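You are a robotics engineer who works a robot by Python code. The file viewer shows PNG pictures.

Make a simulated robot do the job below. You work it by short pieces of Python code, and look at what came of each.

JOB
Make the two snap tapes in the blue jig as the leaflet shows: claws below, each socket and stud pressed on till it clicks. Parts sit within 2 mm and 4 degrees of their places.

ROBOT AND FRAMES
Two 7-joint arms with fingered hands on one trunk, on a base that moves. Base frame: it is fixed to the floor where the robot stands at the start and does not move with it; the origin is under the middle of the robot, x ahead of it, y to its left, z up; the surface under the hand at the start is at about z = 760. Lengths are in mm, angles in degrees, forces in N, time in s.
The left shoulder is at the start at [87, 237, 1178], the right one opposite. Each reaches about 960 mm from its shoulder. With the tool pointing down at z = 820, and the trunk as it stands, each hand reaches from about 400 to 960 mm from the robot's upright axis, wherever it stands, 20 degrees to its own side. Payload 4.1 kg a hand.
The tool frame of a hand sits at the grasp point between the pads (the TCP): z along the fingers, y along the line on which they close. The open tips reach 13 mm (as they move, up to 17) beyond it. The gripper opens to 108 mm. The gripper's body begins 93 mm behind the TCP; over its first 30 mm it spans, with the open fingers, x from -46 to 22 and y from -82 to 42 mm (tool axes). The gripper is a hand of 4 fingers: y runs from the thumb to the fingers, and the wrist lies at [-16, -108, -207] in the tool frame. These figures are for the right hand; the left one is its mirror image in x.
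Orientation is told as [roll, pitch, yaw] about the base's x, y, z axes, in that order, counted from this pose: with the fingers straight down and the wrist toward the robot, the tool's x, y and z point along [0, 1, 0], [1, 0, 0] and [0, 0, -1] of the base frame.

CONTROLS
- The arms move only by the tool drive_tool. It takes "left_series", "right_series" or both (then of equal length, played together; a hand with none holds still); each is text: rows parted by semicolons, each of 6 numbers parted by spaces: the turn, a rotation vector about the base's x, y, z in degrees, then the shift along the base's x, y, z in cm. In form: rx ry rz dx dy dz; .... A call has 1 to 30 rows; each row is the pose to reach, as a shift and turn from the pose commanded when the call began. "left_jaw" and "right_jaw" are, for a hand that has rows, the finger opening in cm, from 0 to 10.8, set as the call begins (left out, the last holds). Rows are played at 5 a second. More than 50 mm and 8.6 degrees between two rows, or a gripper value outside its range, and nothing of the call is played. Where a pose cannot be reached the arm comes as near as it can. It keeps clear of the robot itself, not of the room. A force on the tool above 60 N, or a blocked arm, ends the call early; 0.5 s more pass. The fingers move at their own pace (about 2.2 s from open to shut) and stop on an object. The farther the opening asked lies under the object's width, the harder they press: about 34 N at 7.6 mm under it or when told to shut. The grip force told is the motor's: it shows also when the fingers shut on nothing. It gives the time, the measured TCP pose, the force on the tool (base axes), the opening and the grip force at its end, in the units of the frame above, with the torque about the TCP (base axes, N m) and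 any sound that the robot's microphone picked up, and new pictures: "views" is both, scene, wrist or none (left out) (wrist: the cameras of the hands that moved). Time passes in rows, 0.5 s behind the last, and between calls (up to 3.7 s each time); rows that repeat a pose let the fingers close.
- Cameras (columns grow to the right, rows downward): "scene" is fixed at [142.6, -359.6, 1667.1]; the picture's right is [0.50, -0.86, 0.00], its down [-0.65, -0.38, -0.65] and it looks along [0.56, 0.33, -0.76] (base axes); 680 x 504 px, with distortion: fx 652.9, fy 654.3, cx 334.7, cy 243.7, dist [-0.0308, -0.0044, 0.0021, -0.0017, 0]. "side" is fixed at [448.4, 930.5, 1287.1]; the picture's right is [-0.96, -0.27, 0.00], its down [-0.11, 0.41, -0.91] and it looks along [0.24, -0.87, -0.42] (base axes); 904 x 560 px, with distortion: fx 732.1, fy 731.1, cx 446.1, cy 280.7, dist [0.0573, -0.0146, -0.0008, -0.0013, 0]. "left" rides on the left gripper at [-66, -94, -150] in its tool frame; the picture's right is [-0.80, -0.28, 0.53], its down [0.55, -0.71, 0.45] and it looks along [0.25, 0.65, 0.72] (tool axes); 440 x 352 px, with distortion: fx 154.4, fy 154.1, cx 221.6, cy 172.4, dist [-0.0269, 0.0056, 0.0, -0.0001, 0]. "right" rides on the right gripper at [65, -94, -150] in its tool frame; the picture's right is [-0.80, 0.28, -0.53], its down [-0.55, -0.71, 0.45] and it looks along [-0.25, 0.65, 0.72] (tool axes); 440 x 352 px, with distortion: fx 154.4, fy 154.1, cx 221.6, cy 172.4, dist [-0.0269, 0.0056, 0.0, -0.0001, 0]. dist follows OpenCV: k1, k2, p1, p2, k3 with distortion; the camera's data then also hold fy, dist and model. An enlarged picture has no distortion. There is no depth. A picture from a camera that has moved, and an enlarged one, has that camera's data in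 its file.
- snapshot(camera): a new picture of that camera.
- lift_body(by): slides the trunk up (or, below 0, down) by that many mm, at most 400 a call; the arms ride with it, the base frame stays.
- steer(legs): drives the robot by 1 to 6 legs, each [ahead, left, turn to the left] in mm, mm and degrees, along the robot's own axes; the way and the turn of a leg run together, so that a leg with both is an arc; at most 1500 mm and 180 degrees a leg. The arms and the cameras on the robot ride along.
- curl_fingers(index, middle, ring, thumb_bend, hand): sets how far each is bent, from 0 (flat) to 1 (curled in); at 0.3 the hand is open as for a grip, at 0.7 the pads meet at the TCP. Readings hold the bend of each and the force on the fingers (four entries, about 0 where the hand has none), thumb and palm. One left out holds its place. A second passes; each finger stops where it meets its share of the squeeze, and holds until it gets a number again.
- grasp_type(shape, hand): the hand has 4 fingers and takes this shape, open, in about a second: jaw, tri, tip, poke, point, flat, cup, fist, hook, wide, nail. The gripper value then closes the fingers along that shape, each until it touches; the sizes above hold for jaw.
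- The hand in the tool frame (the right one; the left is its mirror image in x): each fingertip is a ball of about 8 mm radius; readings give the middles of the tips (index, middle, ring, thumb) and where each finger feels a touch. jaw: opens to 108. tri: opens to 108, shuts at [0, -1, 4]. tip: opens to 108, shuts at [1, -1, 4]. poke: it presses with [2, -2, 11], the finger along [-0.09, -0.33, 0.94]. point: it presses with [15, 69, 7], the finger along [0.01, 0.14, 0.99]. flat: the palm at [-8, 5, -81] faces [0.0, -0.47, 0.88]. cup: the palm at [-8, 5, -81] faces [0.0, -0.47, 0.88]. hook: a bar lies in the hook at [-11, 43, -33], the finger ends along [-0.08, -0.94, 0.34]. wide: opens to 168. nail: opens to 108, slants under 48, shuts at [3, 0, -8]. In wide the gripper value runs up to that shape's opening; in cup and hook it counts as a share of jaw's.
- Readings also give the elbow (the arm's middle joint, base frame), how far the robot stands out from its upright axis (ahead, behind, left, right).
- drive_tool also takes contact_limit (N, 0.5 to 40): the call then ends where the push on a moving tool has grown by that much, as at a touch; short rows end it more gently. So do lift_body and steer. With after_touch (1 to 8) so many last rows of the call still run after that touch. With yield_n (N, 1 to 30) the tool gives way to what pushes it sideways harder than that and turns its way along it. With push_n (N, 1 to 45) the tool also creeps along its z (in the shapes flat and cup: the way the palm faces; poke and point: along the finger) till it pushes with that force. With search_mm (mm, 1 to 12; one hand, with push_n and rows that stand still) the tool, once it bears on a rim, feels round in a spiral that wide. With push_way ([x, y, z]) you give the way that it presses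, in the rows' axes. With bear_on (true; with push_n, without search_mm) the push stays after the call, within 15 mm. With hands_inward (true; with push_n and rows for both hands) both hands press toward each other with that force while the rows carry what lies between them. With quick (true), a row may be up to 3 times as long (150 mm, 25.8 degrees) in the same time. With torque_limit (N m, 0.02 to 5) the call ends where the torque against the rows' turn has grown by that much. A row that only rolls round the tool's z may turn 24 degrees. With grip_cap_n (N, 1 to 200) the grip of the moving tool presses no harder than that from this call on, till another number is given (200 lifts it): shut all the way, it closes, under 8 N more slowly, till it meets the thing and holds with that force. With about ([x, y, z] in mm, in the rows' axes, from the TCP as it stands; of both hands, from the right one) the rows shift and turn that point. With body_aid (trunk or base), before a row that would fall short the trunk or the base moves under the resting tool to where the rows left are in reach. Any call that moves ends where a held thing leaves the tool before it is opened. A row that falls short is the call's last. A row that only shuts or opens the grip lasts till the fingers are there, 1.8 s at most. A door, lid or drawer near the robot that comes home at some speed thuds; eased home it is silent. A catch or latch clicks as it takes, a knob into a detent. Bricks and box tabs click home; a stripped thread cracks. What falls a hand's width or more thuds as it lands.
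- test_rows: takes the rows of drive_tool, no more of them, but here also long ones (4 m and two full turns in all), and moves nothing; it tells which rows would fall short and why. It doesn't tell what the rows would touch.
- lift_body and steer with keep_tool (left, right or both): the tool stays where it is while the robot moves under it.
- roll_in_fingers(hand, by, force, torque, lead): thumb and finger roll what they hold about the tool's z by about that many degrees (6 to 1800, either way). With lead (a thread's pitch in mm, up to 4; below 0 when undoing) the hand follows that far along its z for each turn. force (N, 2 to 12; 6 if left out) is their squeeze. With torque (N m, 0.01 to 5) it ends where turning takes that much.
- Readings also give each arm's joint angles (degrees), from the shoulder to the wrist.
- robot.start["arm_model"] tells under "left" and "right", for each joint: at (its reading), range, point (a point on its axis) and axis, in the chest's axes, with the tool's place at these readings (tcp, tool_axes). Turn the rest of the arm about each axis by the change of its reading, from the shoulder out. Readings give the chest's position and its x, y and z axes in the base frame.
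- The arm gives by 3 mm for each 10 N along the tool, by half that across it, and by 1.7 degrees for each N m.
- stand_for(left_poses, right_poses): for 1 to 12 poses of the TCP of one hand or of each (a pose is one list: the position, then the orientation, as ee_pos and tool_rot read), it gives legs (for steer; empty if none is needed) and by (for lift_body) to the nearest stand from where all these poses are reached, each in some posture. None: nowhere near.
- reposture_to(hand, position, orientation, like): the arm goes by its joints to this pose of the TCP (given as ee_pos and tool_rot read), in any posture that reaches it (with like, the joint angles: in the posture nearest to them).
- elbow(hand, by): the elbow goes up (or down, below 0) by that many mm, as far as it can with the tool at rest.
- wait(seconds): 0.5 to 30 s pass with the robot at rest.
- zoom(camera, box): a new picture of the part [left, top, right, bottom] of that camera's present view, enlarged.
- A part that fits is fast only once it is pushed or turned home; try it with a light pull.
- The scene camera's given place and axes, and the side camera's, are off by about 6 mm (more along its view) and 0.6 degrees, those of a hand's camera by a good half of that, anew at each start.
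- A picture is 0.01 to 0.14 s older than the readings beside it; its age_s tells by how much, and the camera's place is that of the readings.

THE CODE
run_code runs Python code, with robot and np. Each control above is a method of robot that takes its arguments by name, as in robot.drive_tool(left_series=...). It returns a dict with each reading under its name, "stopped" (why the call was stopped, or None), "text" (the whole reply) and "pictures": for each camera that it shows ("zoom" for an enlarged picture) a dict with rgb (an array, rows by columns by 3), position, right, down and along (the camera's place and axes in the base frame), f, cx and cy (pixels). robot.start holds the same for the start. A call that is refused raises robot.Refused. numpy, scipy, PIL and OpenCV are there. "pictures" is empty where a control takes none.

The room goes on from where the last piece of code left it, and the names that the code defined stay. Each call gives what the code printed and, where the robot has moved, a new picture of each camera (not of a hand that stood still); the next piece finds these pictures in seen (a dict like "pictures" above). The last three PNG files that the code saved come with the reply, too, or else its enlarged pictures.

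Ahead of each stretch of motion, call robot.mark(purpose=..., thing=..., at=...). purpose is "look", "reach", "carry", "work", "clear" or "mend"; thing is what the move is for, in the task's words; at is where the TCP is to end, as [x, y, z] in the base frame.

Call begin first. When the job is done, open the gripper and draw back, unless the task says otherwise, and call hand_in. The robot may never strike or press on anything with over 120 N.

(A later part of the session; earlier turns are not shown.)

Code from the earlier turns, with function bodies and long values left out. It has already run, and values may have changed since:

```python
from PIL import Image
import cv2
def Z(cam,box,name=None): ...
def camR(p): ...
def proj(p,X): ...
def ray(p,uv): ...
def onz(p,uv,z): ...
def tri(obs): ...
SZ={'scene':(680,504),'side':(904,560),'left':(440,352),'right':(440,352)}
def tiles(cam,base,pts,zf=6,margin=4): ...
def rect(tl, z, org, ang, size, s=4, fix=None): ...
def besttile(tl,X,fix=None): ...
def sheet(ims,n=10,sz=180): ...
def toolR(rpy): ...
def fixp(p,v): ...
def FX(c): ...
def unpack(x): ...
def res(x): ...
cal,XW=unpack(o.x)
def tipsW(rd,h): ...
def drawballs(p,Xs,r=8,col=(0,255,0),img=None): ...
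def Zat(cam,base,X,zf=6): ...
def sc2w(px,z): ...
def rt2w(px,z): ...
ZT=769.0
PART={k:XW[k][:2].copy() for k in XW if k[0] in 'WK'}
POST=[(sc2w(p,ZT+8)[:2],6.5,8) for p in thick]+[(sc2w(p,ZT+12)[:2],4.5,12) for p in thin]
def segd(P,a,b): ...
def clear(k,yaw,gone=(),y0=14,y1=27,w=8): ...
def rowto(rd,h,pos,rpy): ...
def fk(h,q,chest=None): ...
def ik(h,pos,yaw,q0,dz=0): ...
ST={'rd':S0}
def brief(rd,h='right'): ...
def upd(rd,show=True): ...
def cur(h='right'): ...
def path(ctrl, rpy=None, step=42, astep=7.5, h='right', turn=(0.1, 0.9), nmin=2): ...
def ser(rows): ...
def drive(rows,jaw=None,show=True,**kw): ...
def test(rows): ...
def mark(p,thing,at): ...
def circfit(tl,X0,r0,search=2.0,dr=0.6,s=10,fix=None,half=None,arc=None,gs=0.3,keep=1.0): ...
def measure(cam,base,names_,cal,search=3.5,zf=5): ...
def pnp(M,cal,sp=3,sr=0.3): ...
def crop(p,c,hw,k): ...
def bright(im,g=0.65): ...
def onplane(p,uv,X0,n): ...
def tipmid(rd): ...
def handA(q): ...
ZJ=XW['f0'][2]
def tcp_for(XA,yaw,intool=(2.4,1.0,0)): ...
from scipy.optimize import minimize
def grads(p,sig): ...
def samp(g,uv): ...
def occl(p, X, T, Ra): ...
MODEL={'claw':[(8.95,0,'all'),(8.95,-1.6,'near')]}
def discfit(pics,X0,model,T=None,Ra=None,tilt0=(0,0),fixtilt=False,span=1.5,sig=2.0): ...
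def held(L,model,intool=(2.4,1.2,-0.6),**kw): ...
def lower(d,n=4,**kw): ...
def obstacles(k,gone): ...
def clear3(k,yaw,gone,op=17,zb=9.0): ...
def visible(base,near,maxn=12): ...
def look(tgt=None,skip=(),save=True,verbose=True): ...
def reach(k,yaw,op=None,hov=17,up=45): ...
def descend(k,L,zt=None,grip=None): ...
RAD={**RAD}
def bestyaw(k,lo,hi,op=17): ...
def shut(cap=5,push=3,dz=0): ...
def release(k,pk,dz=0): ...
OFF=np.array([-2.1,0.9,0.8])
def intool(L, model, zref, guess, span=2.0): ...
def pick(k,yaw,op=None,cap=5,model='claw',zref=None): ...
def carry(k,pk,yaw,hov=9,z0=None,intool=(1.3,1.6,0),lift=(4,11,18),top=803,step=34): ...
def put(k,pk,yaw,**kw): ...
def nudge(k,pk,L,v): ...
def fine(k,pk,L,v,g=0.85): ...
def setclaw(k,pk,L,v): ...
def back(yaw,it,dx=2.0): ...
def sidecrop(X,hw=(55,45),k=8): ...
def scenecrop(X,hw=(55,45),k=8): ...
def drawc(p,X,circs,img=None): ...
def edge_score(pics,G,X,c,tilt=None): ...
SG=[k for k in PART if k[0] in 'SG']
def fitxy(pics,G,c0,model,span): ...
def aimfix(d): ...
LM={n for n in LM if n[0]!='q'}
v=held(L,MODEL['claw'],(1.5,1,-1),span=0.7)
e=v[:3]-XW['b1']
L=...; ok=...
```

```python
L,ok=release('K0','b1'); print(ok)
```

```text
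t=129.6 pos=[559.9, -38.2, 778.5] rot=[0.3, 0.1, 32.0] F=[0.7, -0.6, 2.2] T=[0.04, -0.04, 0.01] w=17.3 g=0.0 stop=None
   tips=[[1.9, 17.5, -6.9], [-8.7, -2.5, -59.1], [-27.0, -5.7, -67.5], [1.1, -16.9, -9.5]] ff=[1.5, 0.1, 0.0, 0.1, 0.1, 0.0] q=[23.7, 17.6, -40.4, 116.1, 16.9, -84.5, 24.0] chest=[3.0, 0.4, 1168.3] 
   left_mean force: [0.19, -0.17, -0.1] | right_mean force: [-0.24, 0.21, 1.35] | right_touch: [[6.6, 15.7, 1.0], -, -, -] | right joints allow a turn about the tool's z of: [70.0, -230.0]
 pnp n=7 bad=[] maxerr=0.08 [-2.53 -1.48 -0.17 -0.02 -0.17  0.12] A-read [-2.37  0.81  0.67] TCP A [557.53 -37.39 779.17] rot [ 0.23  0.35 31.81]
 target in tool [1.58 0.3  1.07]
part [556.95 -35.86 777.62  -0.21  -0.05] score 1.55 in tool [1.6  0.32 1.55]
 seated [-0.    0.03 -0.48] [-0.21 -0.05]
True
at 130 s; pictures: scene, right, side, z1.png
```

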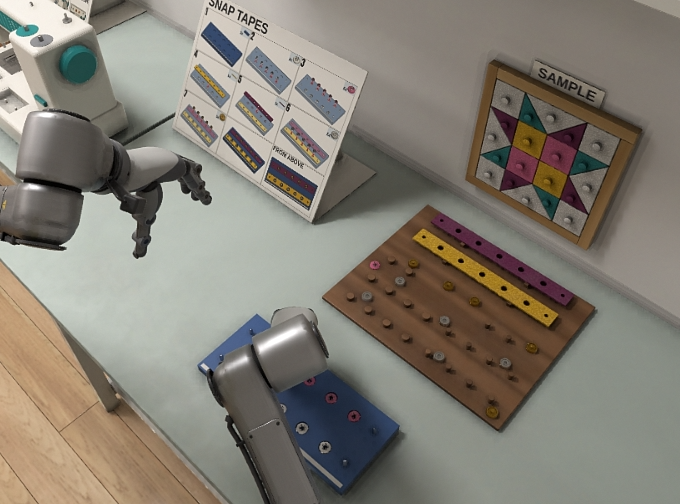

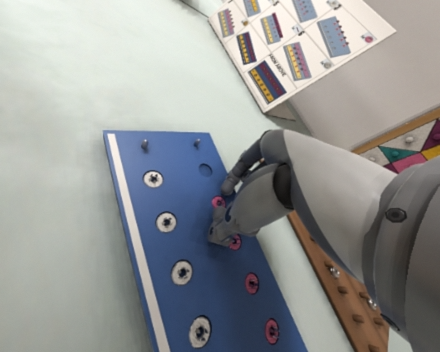

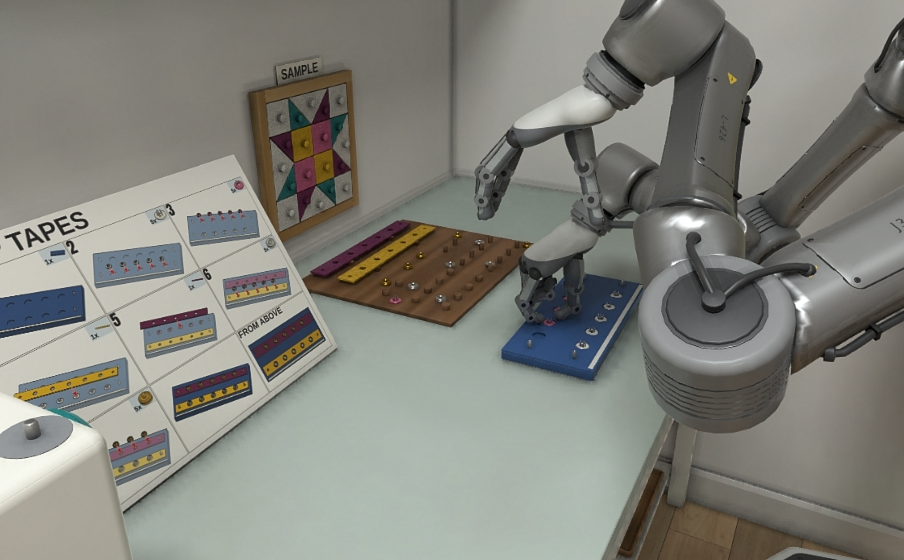

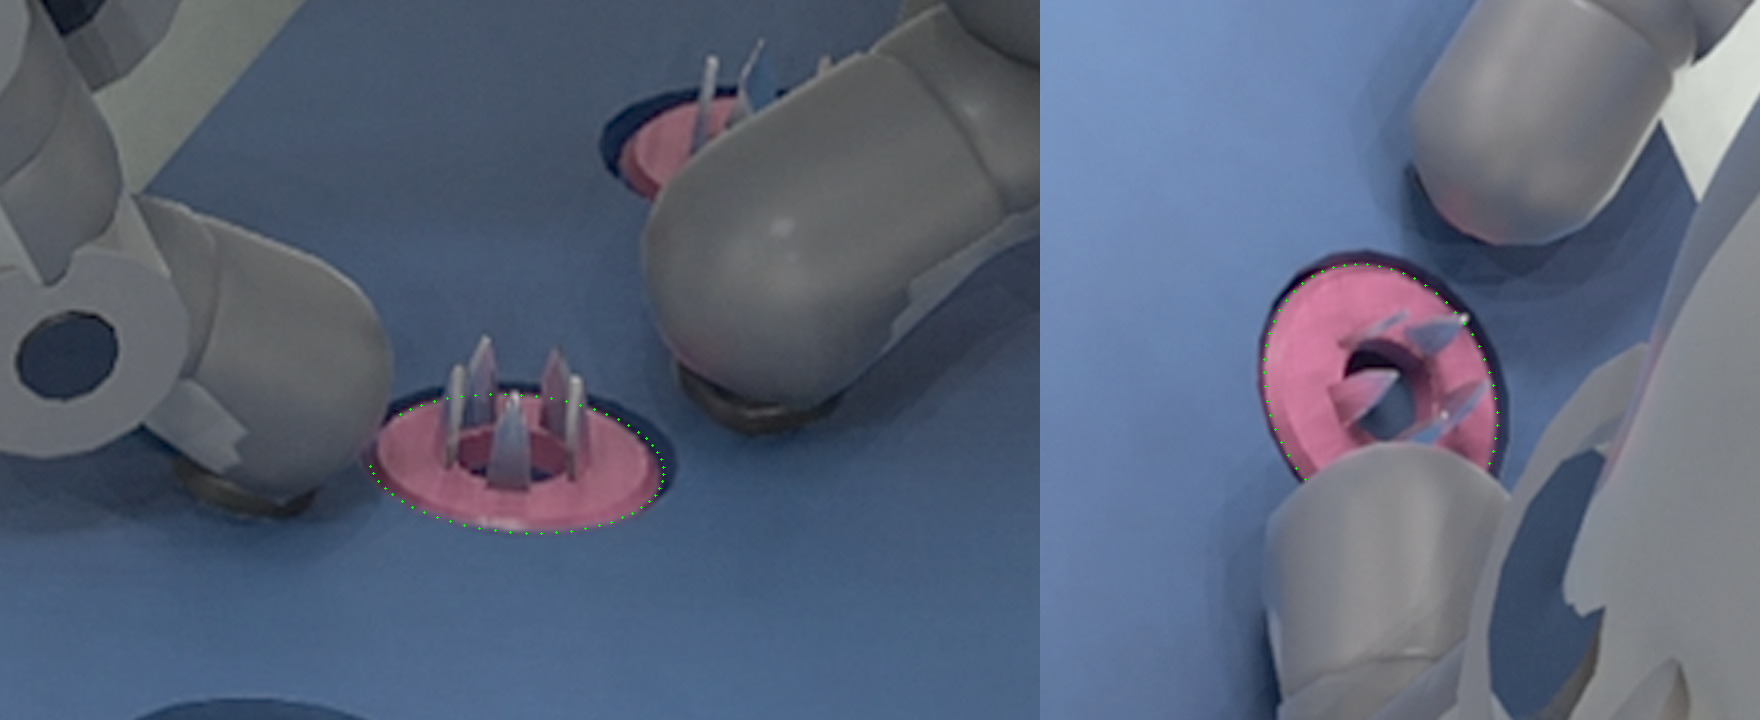

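```python
LMOD={}
for k in SG: XW[k]=np.r_[PART[k],ZT+4.5]; RAD[k]=9.5; LM.add(k); LMOD[k]=[(c[0],c[1]-4.5,c[2]) for c in MODEL[k[0]]]
def modelfit(t,X0,model,cal,search):
    p=fixp(t,cal); uv=proj(p,X0)[0]; sc=p['f']/((X0-p['position'])@p['along']); k=max(1.0,12/sc); hw=(9+search+4)*sc*1.3
    h,w=p['rgb'].shape[:2]
    if min(uv[0],w-uv[0],uv[1],h-uv[1])<11*sc: return None
    c=crop(p,uv,(hw,hw),k); g1=[grads(c,4.0)]; g2=[grads(c,2.0)]
    f=lambda u,g:-sum(edge_score([c],g,np.r_[u,X0[2]],m) for m in model)
    gr=np.arange(-search,search+.01,0.6); C=sorted([X0[:2]+[a,b] for a in gr for b in gr],key=lambda u:f(u,g1))[:3]
    o=min([minimize(f,u,args=(g2,),method='Nelder-Mead',options=dict(initial_simplex=u+np.array([[0,0],[.25,0],[0,.25]]),xatol=.02,fatol=1e-3)) for u in C],key=lambda o:o.fun)
    X=np.r_[o.x,X0[2]]; return dict(X=X,uv=proj(p,X)[0],p=p,score=-o.fun,vis=drawc(c,X,[m[:2] for m in model]))
def measure(cam,base,names_,cal,search=3.5,zf=5):
    out={}; q=fixp(base,cal)
    for n in names_:
        uv=proj(q,XW[n])[0]; W,H=SZ[cam]
        if not(6<uv[0]<W-6 and 6<uv[1]<H-6): continue
        t=Zat(cam,q,[XW[n]],zf)
        r=modelfit(t,XW[n],LMOD[n],cal,search) if n in LMOD else circfit([t],XW[n],RAD[n],search=search,dr=0.25,fix=lambda p:fixp(p,cal))
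        if r: r['raw']=t; out[n]=r
    return out
def aimfix(d):
    d=np.array(d,float); d[0]+=0.5; d[1]+=0.1; return d
L,ok=pick('K1',57); print(ok); print(list(L['M']))
```

```text
test: every row is in reach
t=132.0 pos=[807.5, -60.5, 783.8] rot=[-0.1, 0.1, 56.7] F=[-0.5, 0.0, 0.5] T=[0.03, -0.03, 0.0] w=17.4 g=0.1 stop=None
   tips=[[1.9, 16.5, -8.1], [-8.9, -5.2, -51.2], [-27.2, -8.1, -58.9], [1.1, -16.9, -9.5]] ff=[0.0, 0.0, 0.0, 0.0, 0.0, 0.1] q=[58.5, 15.1, -33.3, 52.4, 60.0, -62.9, -29.1] chest=[5.6, 2.5, 1168.6] 
   right joints allow a turn about the tool's z of: [110.0, -10.0]
 pnp n=11 bad=[] maxerr=0.16 [ 0.1  -3.4   1.39  0.03 -0.36  0.12] A-read [-2.58  0.79  1.64] TCP A [804.92 -59.71 785.44] rot [ 0.07  0.25 56.61]
 target in tool [ 1.21  0.94 16.43]
 part [804.32 -58.49 771.33] free fit z 773.83 in tool [ 1.15  0.75 14.1 ] score 0.89
 seen - known [-0.05 -0.19]
 descend [ -0.48   0.17 -17.14]
t=133.5 pos=[807.3, -59.4, 768.2] rot=[-0.2, 0.0, 56.7] F=[-1.2, -0.2, 3.0] T=[0.0, 0.01, -0.01] w=18.0 g=0.1 stop=None
   tips=[[2.3, 16.0, -8.1], [-8.9, -5.2, -51.2], [-27.2, -8.1, -58.9], [1.1, -16.9, -9.5]] ff=[1.6, 0.1, 0.1, 0.0, 0.9, 0.0] q=[58.2, 14.2, -33.5, 50.0, 60.1, -61.1, -30.8] chest=[5.4, 1.1, 1169.6] 
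   right_touch: [[5.9, 12.8, 0.0], -, -, [6.1, -13.4, -0.1]] | right joints allow a turn about the tool's z of: [110.0, -10.0]
 pnp n=8 bad=['p0'] maxerr=0.12 [-1.64 -1.26  1.57 -0.01 -0.15  0.05] A-read [-3.29  0.19  1.  ] TCP A [804.01 -59.21 769.2 ] rot [-0.19  0.13 56.55]
 target in tool [0.2  0.96 0.2 ]
 part [804.26 -58.29 771.33] free fit z 771.89 in tool [ 0.29  0.9  -2.13] score 0.99
t=135.0 pos=[807.6, -59.8, 768.7] rot=[-0.2, 0.0, 56.7] F=[0.5, 1.2, 3.5] T=[-0.02, -0.03, 0.01] w=11.8 g=4.7 stop=None
   tips=[[2.8, 14.2, -7.9], [-9.1, -4.2, -59.4], [-27.1, -6.6, -67.0], [1.5, -13.2, -8.3]] ff=[6.7, 0.0, 0.1, 0.0, 4.4, 0.1] q=[58.2, 14.3, -33.5, 50.1, 60.1, -61.2, -30.7] chest=[5.7, 1.3, 1169.5] 
   left_mean force: [-0.15, -0.13, 0.05] | right_mean force: [0.95, 1.55, 3.61] | right_touch: [[2.2, 10.0, -1.5], -, -, [1.0, -8.4, -1.2]] | right joints allow a turn about the tool's z of: [110.0, -10.0]
 pnp n=7 bad=['p0'] maxerr=0.13 [-1.59 -1.26  1.56  0.01 -0.15  0.05] A-read [-3.26  0.24  1.06] TCP A [804.34 -59.56 769.76] rot [-0.17  0.11 56.55]
 target in tool [0.67 1.06 0.75]
 part [804.53 -57.71 771.33] free fit z 771.45 in tool [ 0.86  1.63 -1.58] score 0.67
 both cams [ 0.96  1.56 -1.96] [771.71  -2.39   0.17] 1.42
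True
['G0', 'S0', 'y0', 'y1', 'y2', 'p1', 'p2']
at 135 s; pictures: scene, right, side, z2.png, z1.png
```

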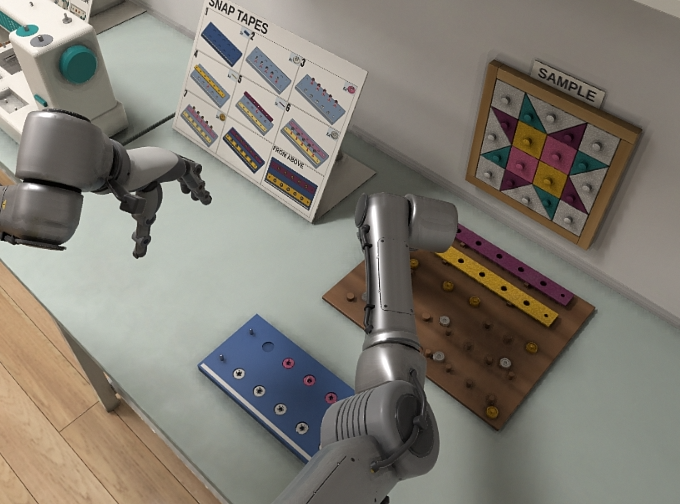

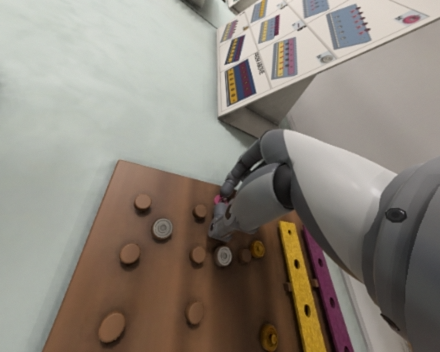

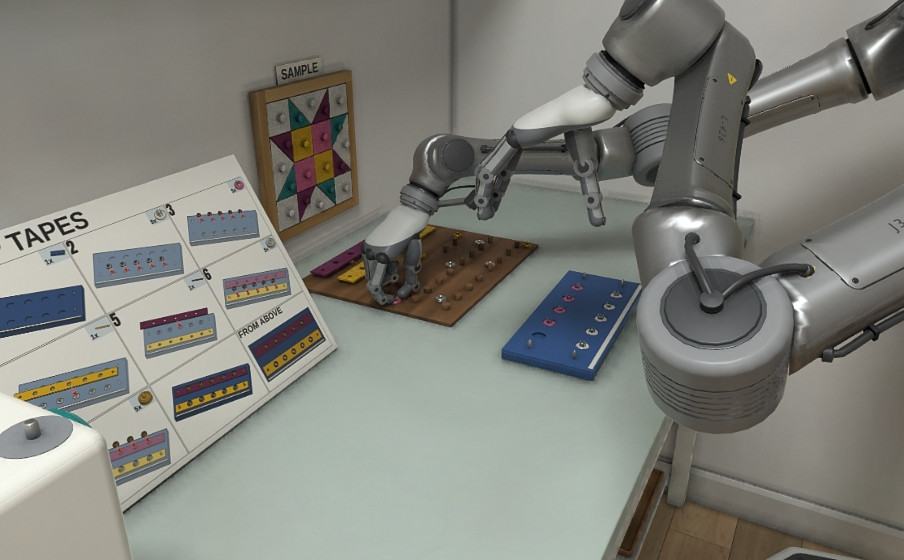

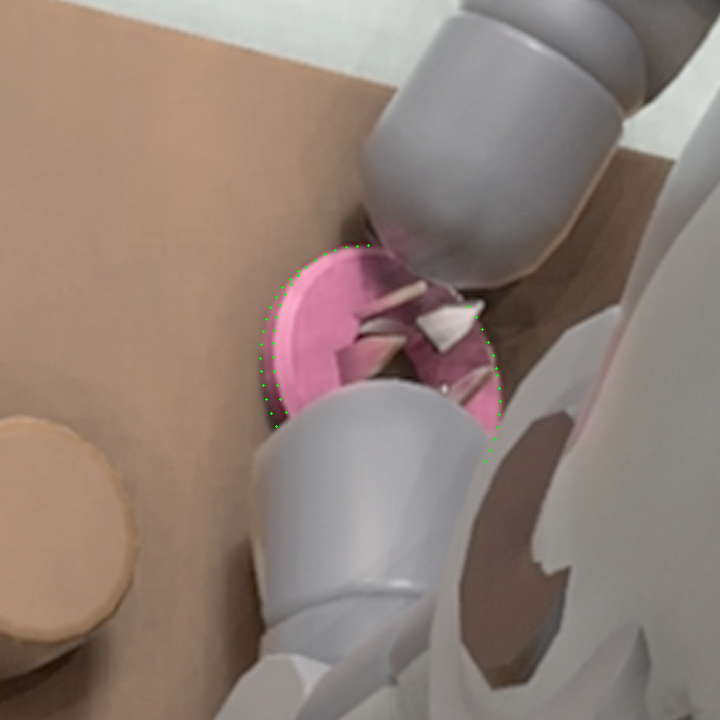

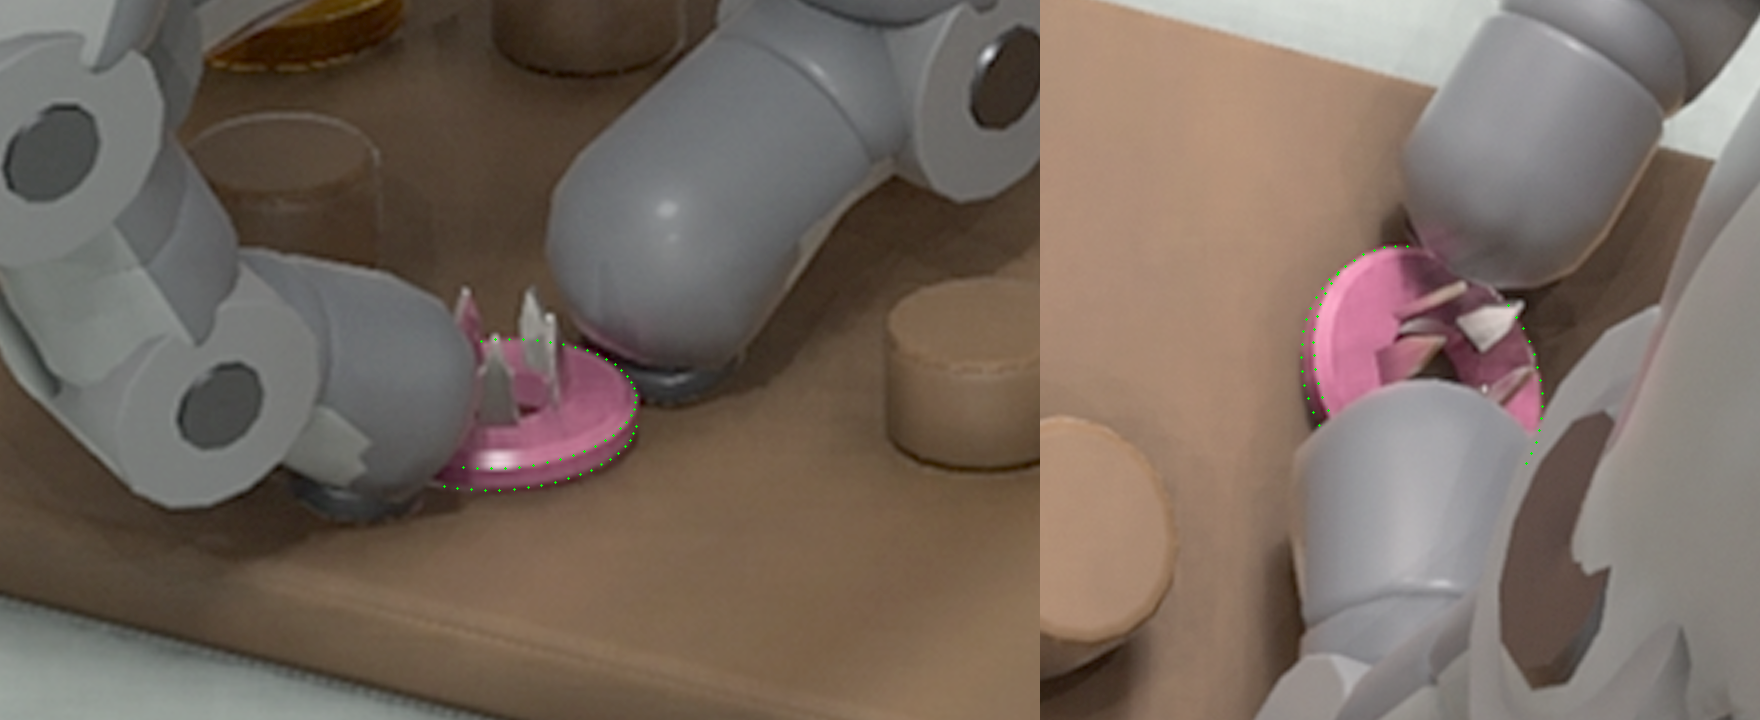

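```python
L,v,ok=put('K1','b0',32,intool=back(32,(1.2,1.6,0),1.5),hov=9); print(ok)
```

```text
test: every row is in reach
t=138.3 pos=[567.1, 5.2, 787.7] rot=[0.0, 0.3, 31.9] F=[0.1, -1.2, 0.4] T=[-0.01, 0.0, -0.02] w=8.5 g=3.3 stop=None
   tips=[[1.7, 14.7, -7.0], [-9.3, -3.6, -60.0], [-27.1, -6.6, -67.0], [1.0, -12.3, -9.1]] ff=[2.6, 0.0, 0.0, 0.0, 2.4, 0.0] q=[27.1, 13.0, -42.8, 112.1, 14.5, -85.7, 26.2] chest=[3.8, 1.4, 1169.0] 
   right_touch: [[1.5, 10.8, 0.4], -, -, [0.8, -6.8, 0.5]] | right joints allow a turn about the tool's z of: [60.0, -160.0]
 pnp n=6 bad=[] maxerr=0.03 [-1.84 -0.6   1.86  0.05 -0.2   0.12] A-read [-2.03  0.75 -1.28] TCP A [565.07   5.95 786.42] rot [ 0.03  0.4  31.8 ]
 target in tool [1.57 1.72 8.3 ]
part [565.82   7.74 787.37  -4.38   2.89] score 1.68 in tool [ 1.12  1.58 -0.97]
[ 0.17 -0.43  9.27]
 lower [ 0.33  0.53 -7.41]
t=139.4 pos=[567.6, 5.3, 779.1] rot=[0.1, 0.3, 31.9] F=[-0.3, 0.1, -0.4] T=[0.02, 0.02, -0.01] w=8.6 g=2.9 stop=None
   tips=[[1.7, 14.7, -7.0], [-9.5, -3.4, -57.4], [-27.0, -7.5, -65.9], [1.0, -12.3, -9.1]] ff=[2.5, 0.0, 0.1, 0.0, 2.5, 0.0] q=[26.7, 13.0, -43.1, 111.4, 14.2, -84.7, 26.0] chest=[3.8, 1.3, 1169.0] 
   right_touch: [[1.3, 11.9, 1.1], -, -, [0.7, -7.7, -0.1]] | right joints allow a turn about the tool's z of: [60.0, -160.0]
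 pnp n=6 bad=[] maxerr=0.04 [-2.   -0.52  1.3   0.01 -0.21  0.09] A-read [-2.21  0.61  0.87] TCP A [565.39   5.91 779.97] rot [ 0.13  0.41 31.85]
 target in tool [1.77 1.43 1.86]
part [566.19   7.77 780.79  -4.59   2.59] score 1.95 in tool [ 1.16  1.66 -0.83]
 off [ 0.54 -0.39  2.69]
t=140.5 pos=[567.6, 5.4, 778.7] rot=[0.1, 0.3, 31.9] F=[-1.1, -0.4, 2.0] T=[0.0, -0.04, 0.01] w=17.0 g=0.0 stop=None
   tips=[[2.3, 18.8, -6.6], [-9.5, -3.4, -57.4], [-27.0, -7.5, -65.9], [0.5, -16.1, -8.7]] ff=[1.8, 0.1, 0.0, 0.1, 0.0, 0.1] q=[26.7, 13.0, -43.1, 111.3, 14.2, -84.6, 26.0] chest=[3.6, 1.4, 1169.0] 
   right_touch: [[5.8, 15.8, 0.6], -, -, -] | right joints allow a turn about the tool's z of: [60.0, -160.0]
 pnp n=6 bad=[] maxerr=0.06 [-2.1  -0.43  1.86 -0.   -0.22  0.09] A-read [-2.03  0.67  0.34] TCP A [565.57   6.07 779.04] rot [ 0.14  0.37 31.86]
 target in tool [1.73 1.18 0.93]
part [565.96   7.89 777.5   -0.42  -0.44] score 1.78 in tool [1.33 1.31 1.54]
 seated [ 0.31 -0.28 -0.61] [-0.42 -0.44]
True
at 141 s; pictures: scene, right, side, z0.png, z1.png
```

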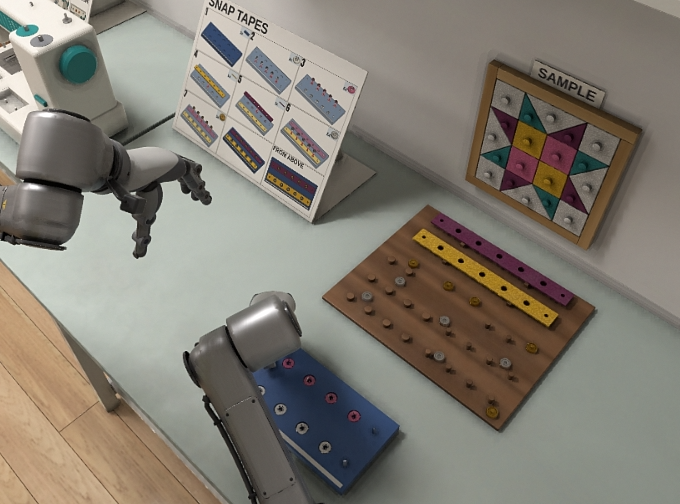

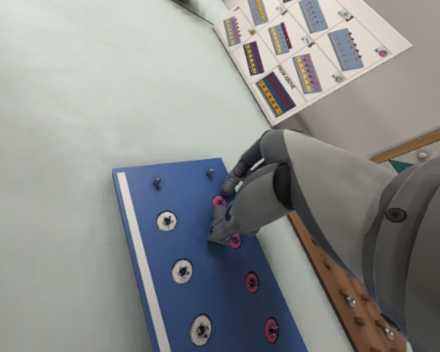

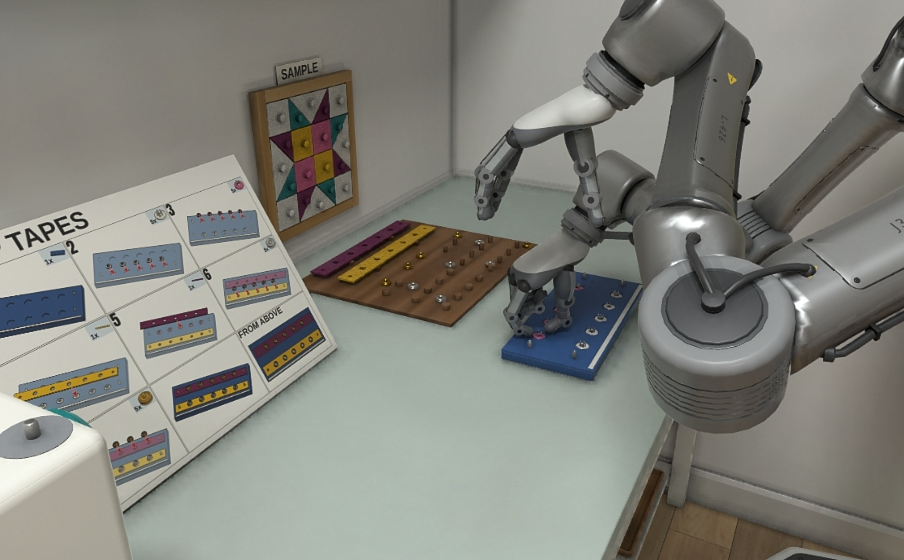

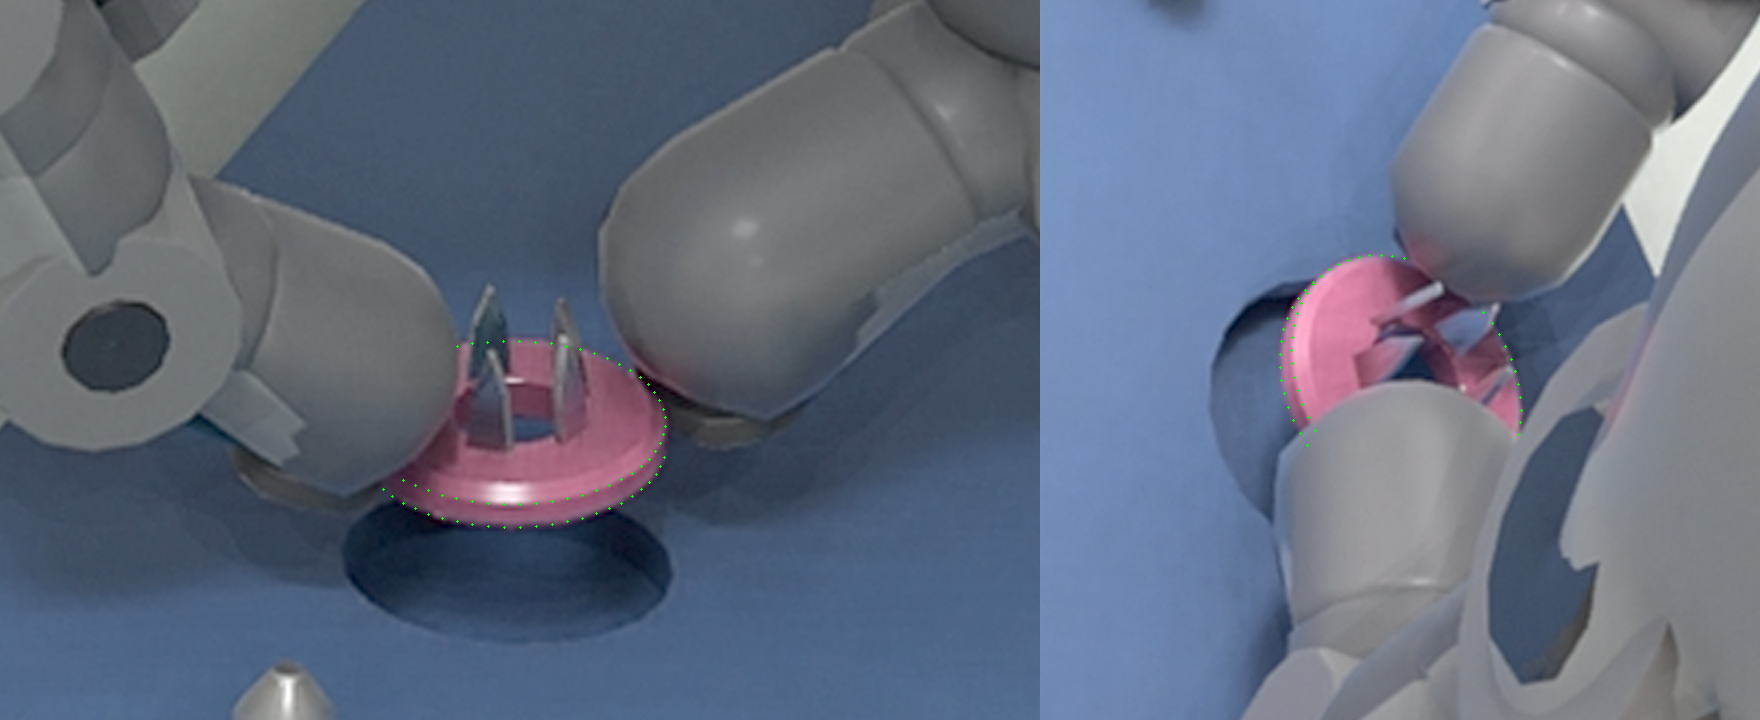

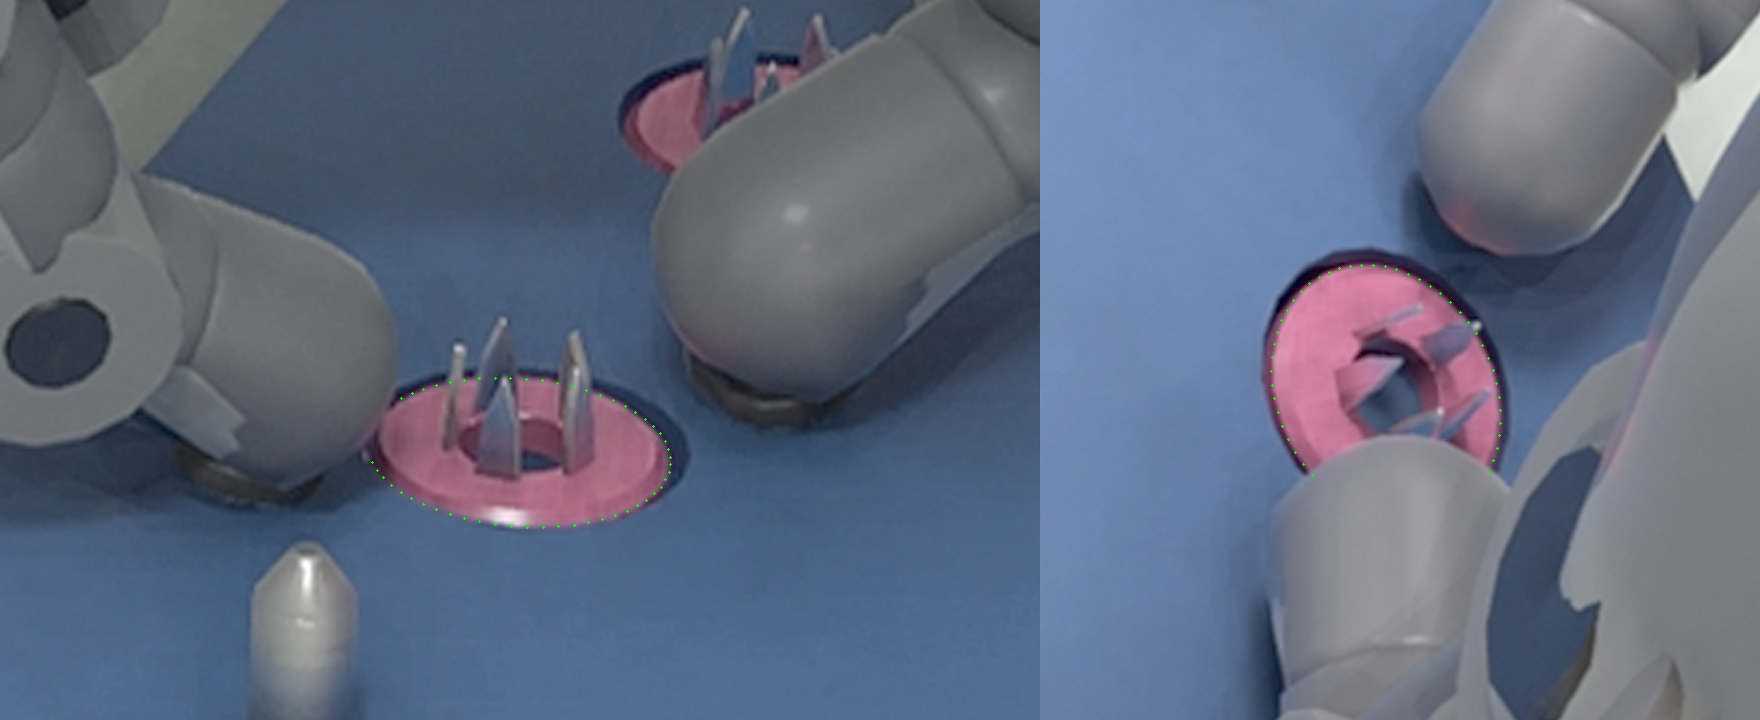

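```python
# jig frame and pins
Pk=np.array([XW[f'{a}{i}'][:2] for a in 'fb' for i in range(5)]); JC=Pk.mean(0)
uj=((XW['f0']-XW['f4'])+(XW['b0']-XW['b4']))[:2]; uj/=np.linalg.norm(uj); YJ=np.degrees(np.arctan2(-uj[0],uj[1])); print(JC,YJ)
PIN={a+s:XW[a+'2'][:2]+sg*127.7*uj for a in 'fb' for s,sg in (('L',1),('R',-1))}
ims=[]
for n,c in PIN.items():
    X=np.r_[c,ZJ]; ims.append(drawc(sidecrop(X+[0,0,6],(28,40),8),X,[(3,0),(3,8),(0.8,12)]))
Image.fromarray(np.hstack(ims)).save('z1.png')
ut=(XW['y0']-XW['y6'])[:2]; YT=np.degrees(np.arctan2(-ut[0],ut[1])); up_=(XW['p0']-XW['p6'])[:2]; YP=np.degrees(np.arctan2(-up_[0],up_[1])); print(YT,YP)
def tpath(poses):
    return robot.test_rows(right_series='; '.join(rowto(ST['rd'],'right',p,[0,0,y]) for p,y in poses))['text'].split('\n')[0]
Y=XW['y3']-OFF; Fp=XW['f2']-OFF
print(tpath([(cur()[0]+[0,0,40],32),(Y+[0,0,50],YT),(Y+[0,0,2],YT),(Y+[0,0,40],YT),(Fp+[0,0,45],YJ),(Fp+[0,0,10],YJ)]))
Pp=XW['p3']-OFF
print(tpath([(cur()[0]+[0,0,40],32),(Pp+[0,0,40],YT),(Pp+[0,0,2],YT)]))
print(ST['rd']['trunk travel left (down, up)'])
```

```text
[516.85 -73.71] -11.2181980476189
-12.39801805745665 -12.392177382463709
every row is in reach
right hand would fall short: row 2, 3 (row 2: the arm is stretched; short by 23.0 mm and 2.0 degrees; the last pose is in reach with the trunk moved by -150.0 mm; with body_aid the robot looks for a place from which the rows are in reach)
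[-676.0, 264.0]
at 141 s; pictures: scene, side, z1.png
```

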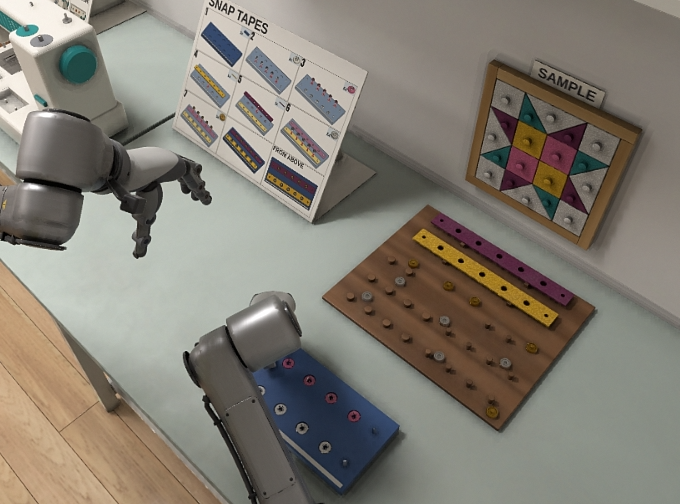

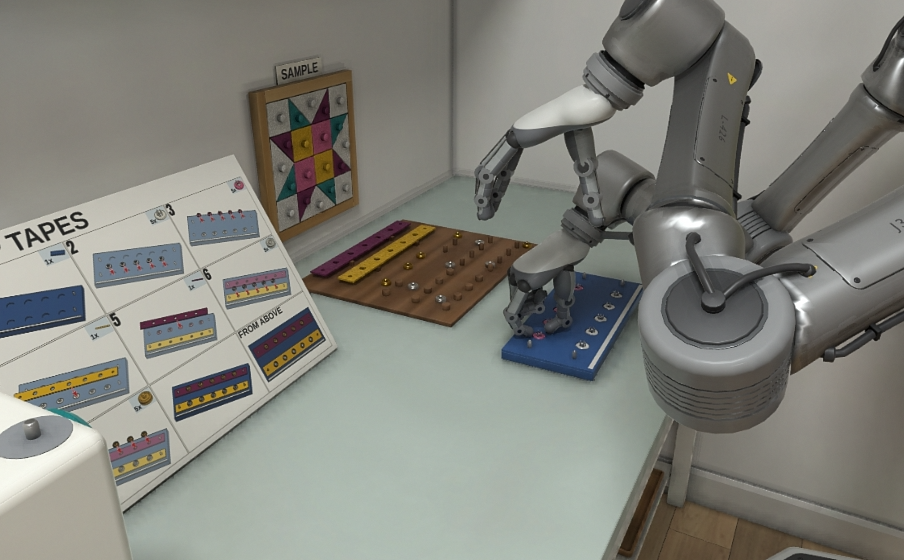

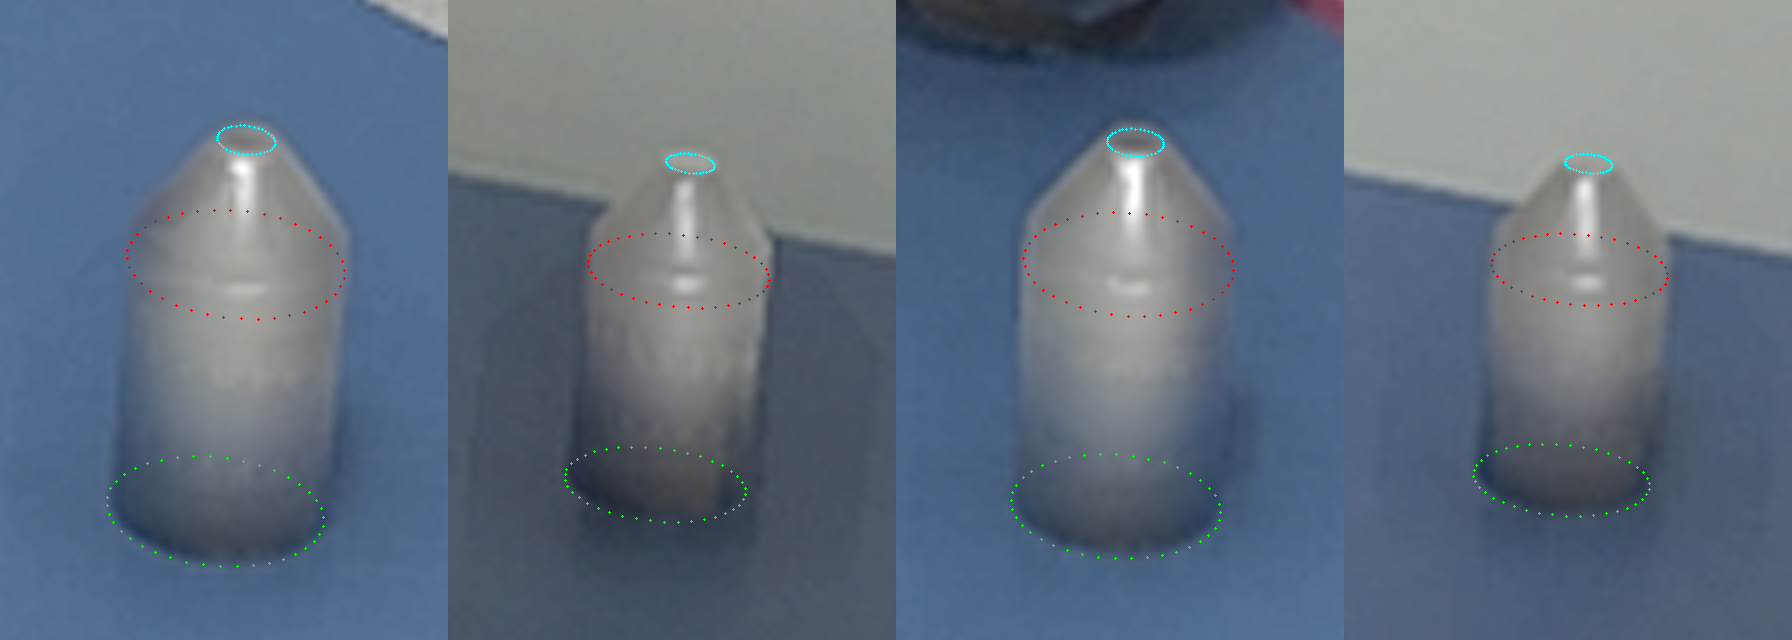

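```python
p0,_=cur(); mark('clear','pink claw',p0+[25,-25,48])
drive(path([p0+[0,0,30],p0+[25,-25,48]],[0,0,28],step=25),show=False)
tgt=tcp_for(np.r_[XW['y3'][:2],XW['y3'][2]+26],YT,(-0.5,0,0))
mark('reach','yellow tape',tgt-[0,0,23])
upd(robot.grasp_type(shape='tri',hand='right'))
p0,_=cur(); rows=path([tgt+[-25,12,32],tgt],[0,0,YT],step=45,turn=(0.0,0.85))
if test(rows):
    drive(rows,jaw=39); L=look(XW['y3'],skip=['y3'])
    T=L['T']; c=T[[0,1,3]].mean(0)
    sa=crop(L['sa'],proj(L['sa'],c)[0],(200,110),4); wa=fixp(Zat('right',L['q'],[c],3),L['v'])
    Image.fromarray(drawballs(sa,T,img=bright(sa['rgb']))).save('z1.png'); Image.fromarray(cv2.resize(drawballs(wa,T,img=bright(wa['rgb'])),None,fx=2.5,fy=2.5,interpolation=cv2.INTER_CUBIC)).save('z2.png')
```

```text
t=142.6 pos=[593.2, -19.4, 826.3] rot=[-0.3, 0.0, 28.4] F=[-0.5, 0.5, -0.4] T=[0.01, 0.03, -0.03] w=103.1 g=0.0 stop=None
   tips=[[8.5, 58.5, 4.5], [-9.9, 57.8, 4.4], [-26.7, -8.3, -59.7], [-7.3, -59.4, 2.3]] ff=[0.0, 0.0, 0.0, 0.0, 0.1, 0.0] q=[30.7, 13.9, -38.2, 113.4, 16.7, -90.5, 27.1] chest=[4.0, 1.3, 1169.0] 
   
test: every row is in reach
t=145.9 pos=[876.1, -233.1, 804.2] rot=[0.1, 0.0, -12.2] F=[-0.4, -0.2, 0.1] T=[0.0, 0.0, 0.03] w=40.4 g=0.1 stop=None
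   tips=[[9.6, 27.6, 4.5], [-9.3, 26.1, 4.2], [-26.7, -8.3, -59.7], [-2.0, -28.8, 3.0]] ff=[0.0, 0.0, 0.0, 0.0, 0.0, 0.1] q=[57.1, 15.5, -24.6, 45.0, 14.5, -62.5, 37.5] chest=[5.3, 0.7, 1169.2] 
   right joints allow a turn about the tool's z of: [30.0, -40.0]
 pnp n=12 bad=[] maxerr=0.3 [-0.7   3.63 -0.41  0.14 -0.22  0.07] A-read [-3.5   0.54  0.71] TCP A [ 872.6  -232.56  804.91] rot [  0.16   0.09 -12.45]
 target in tool [ 0.16  1.05 24.73]
at 146 s; pictures: scene, right, side, z1.png, z2.png
```

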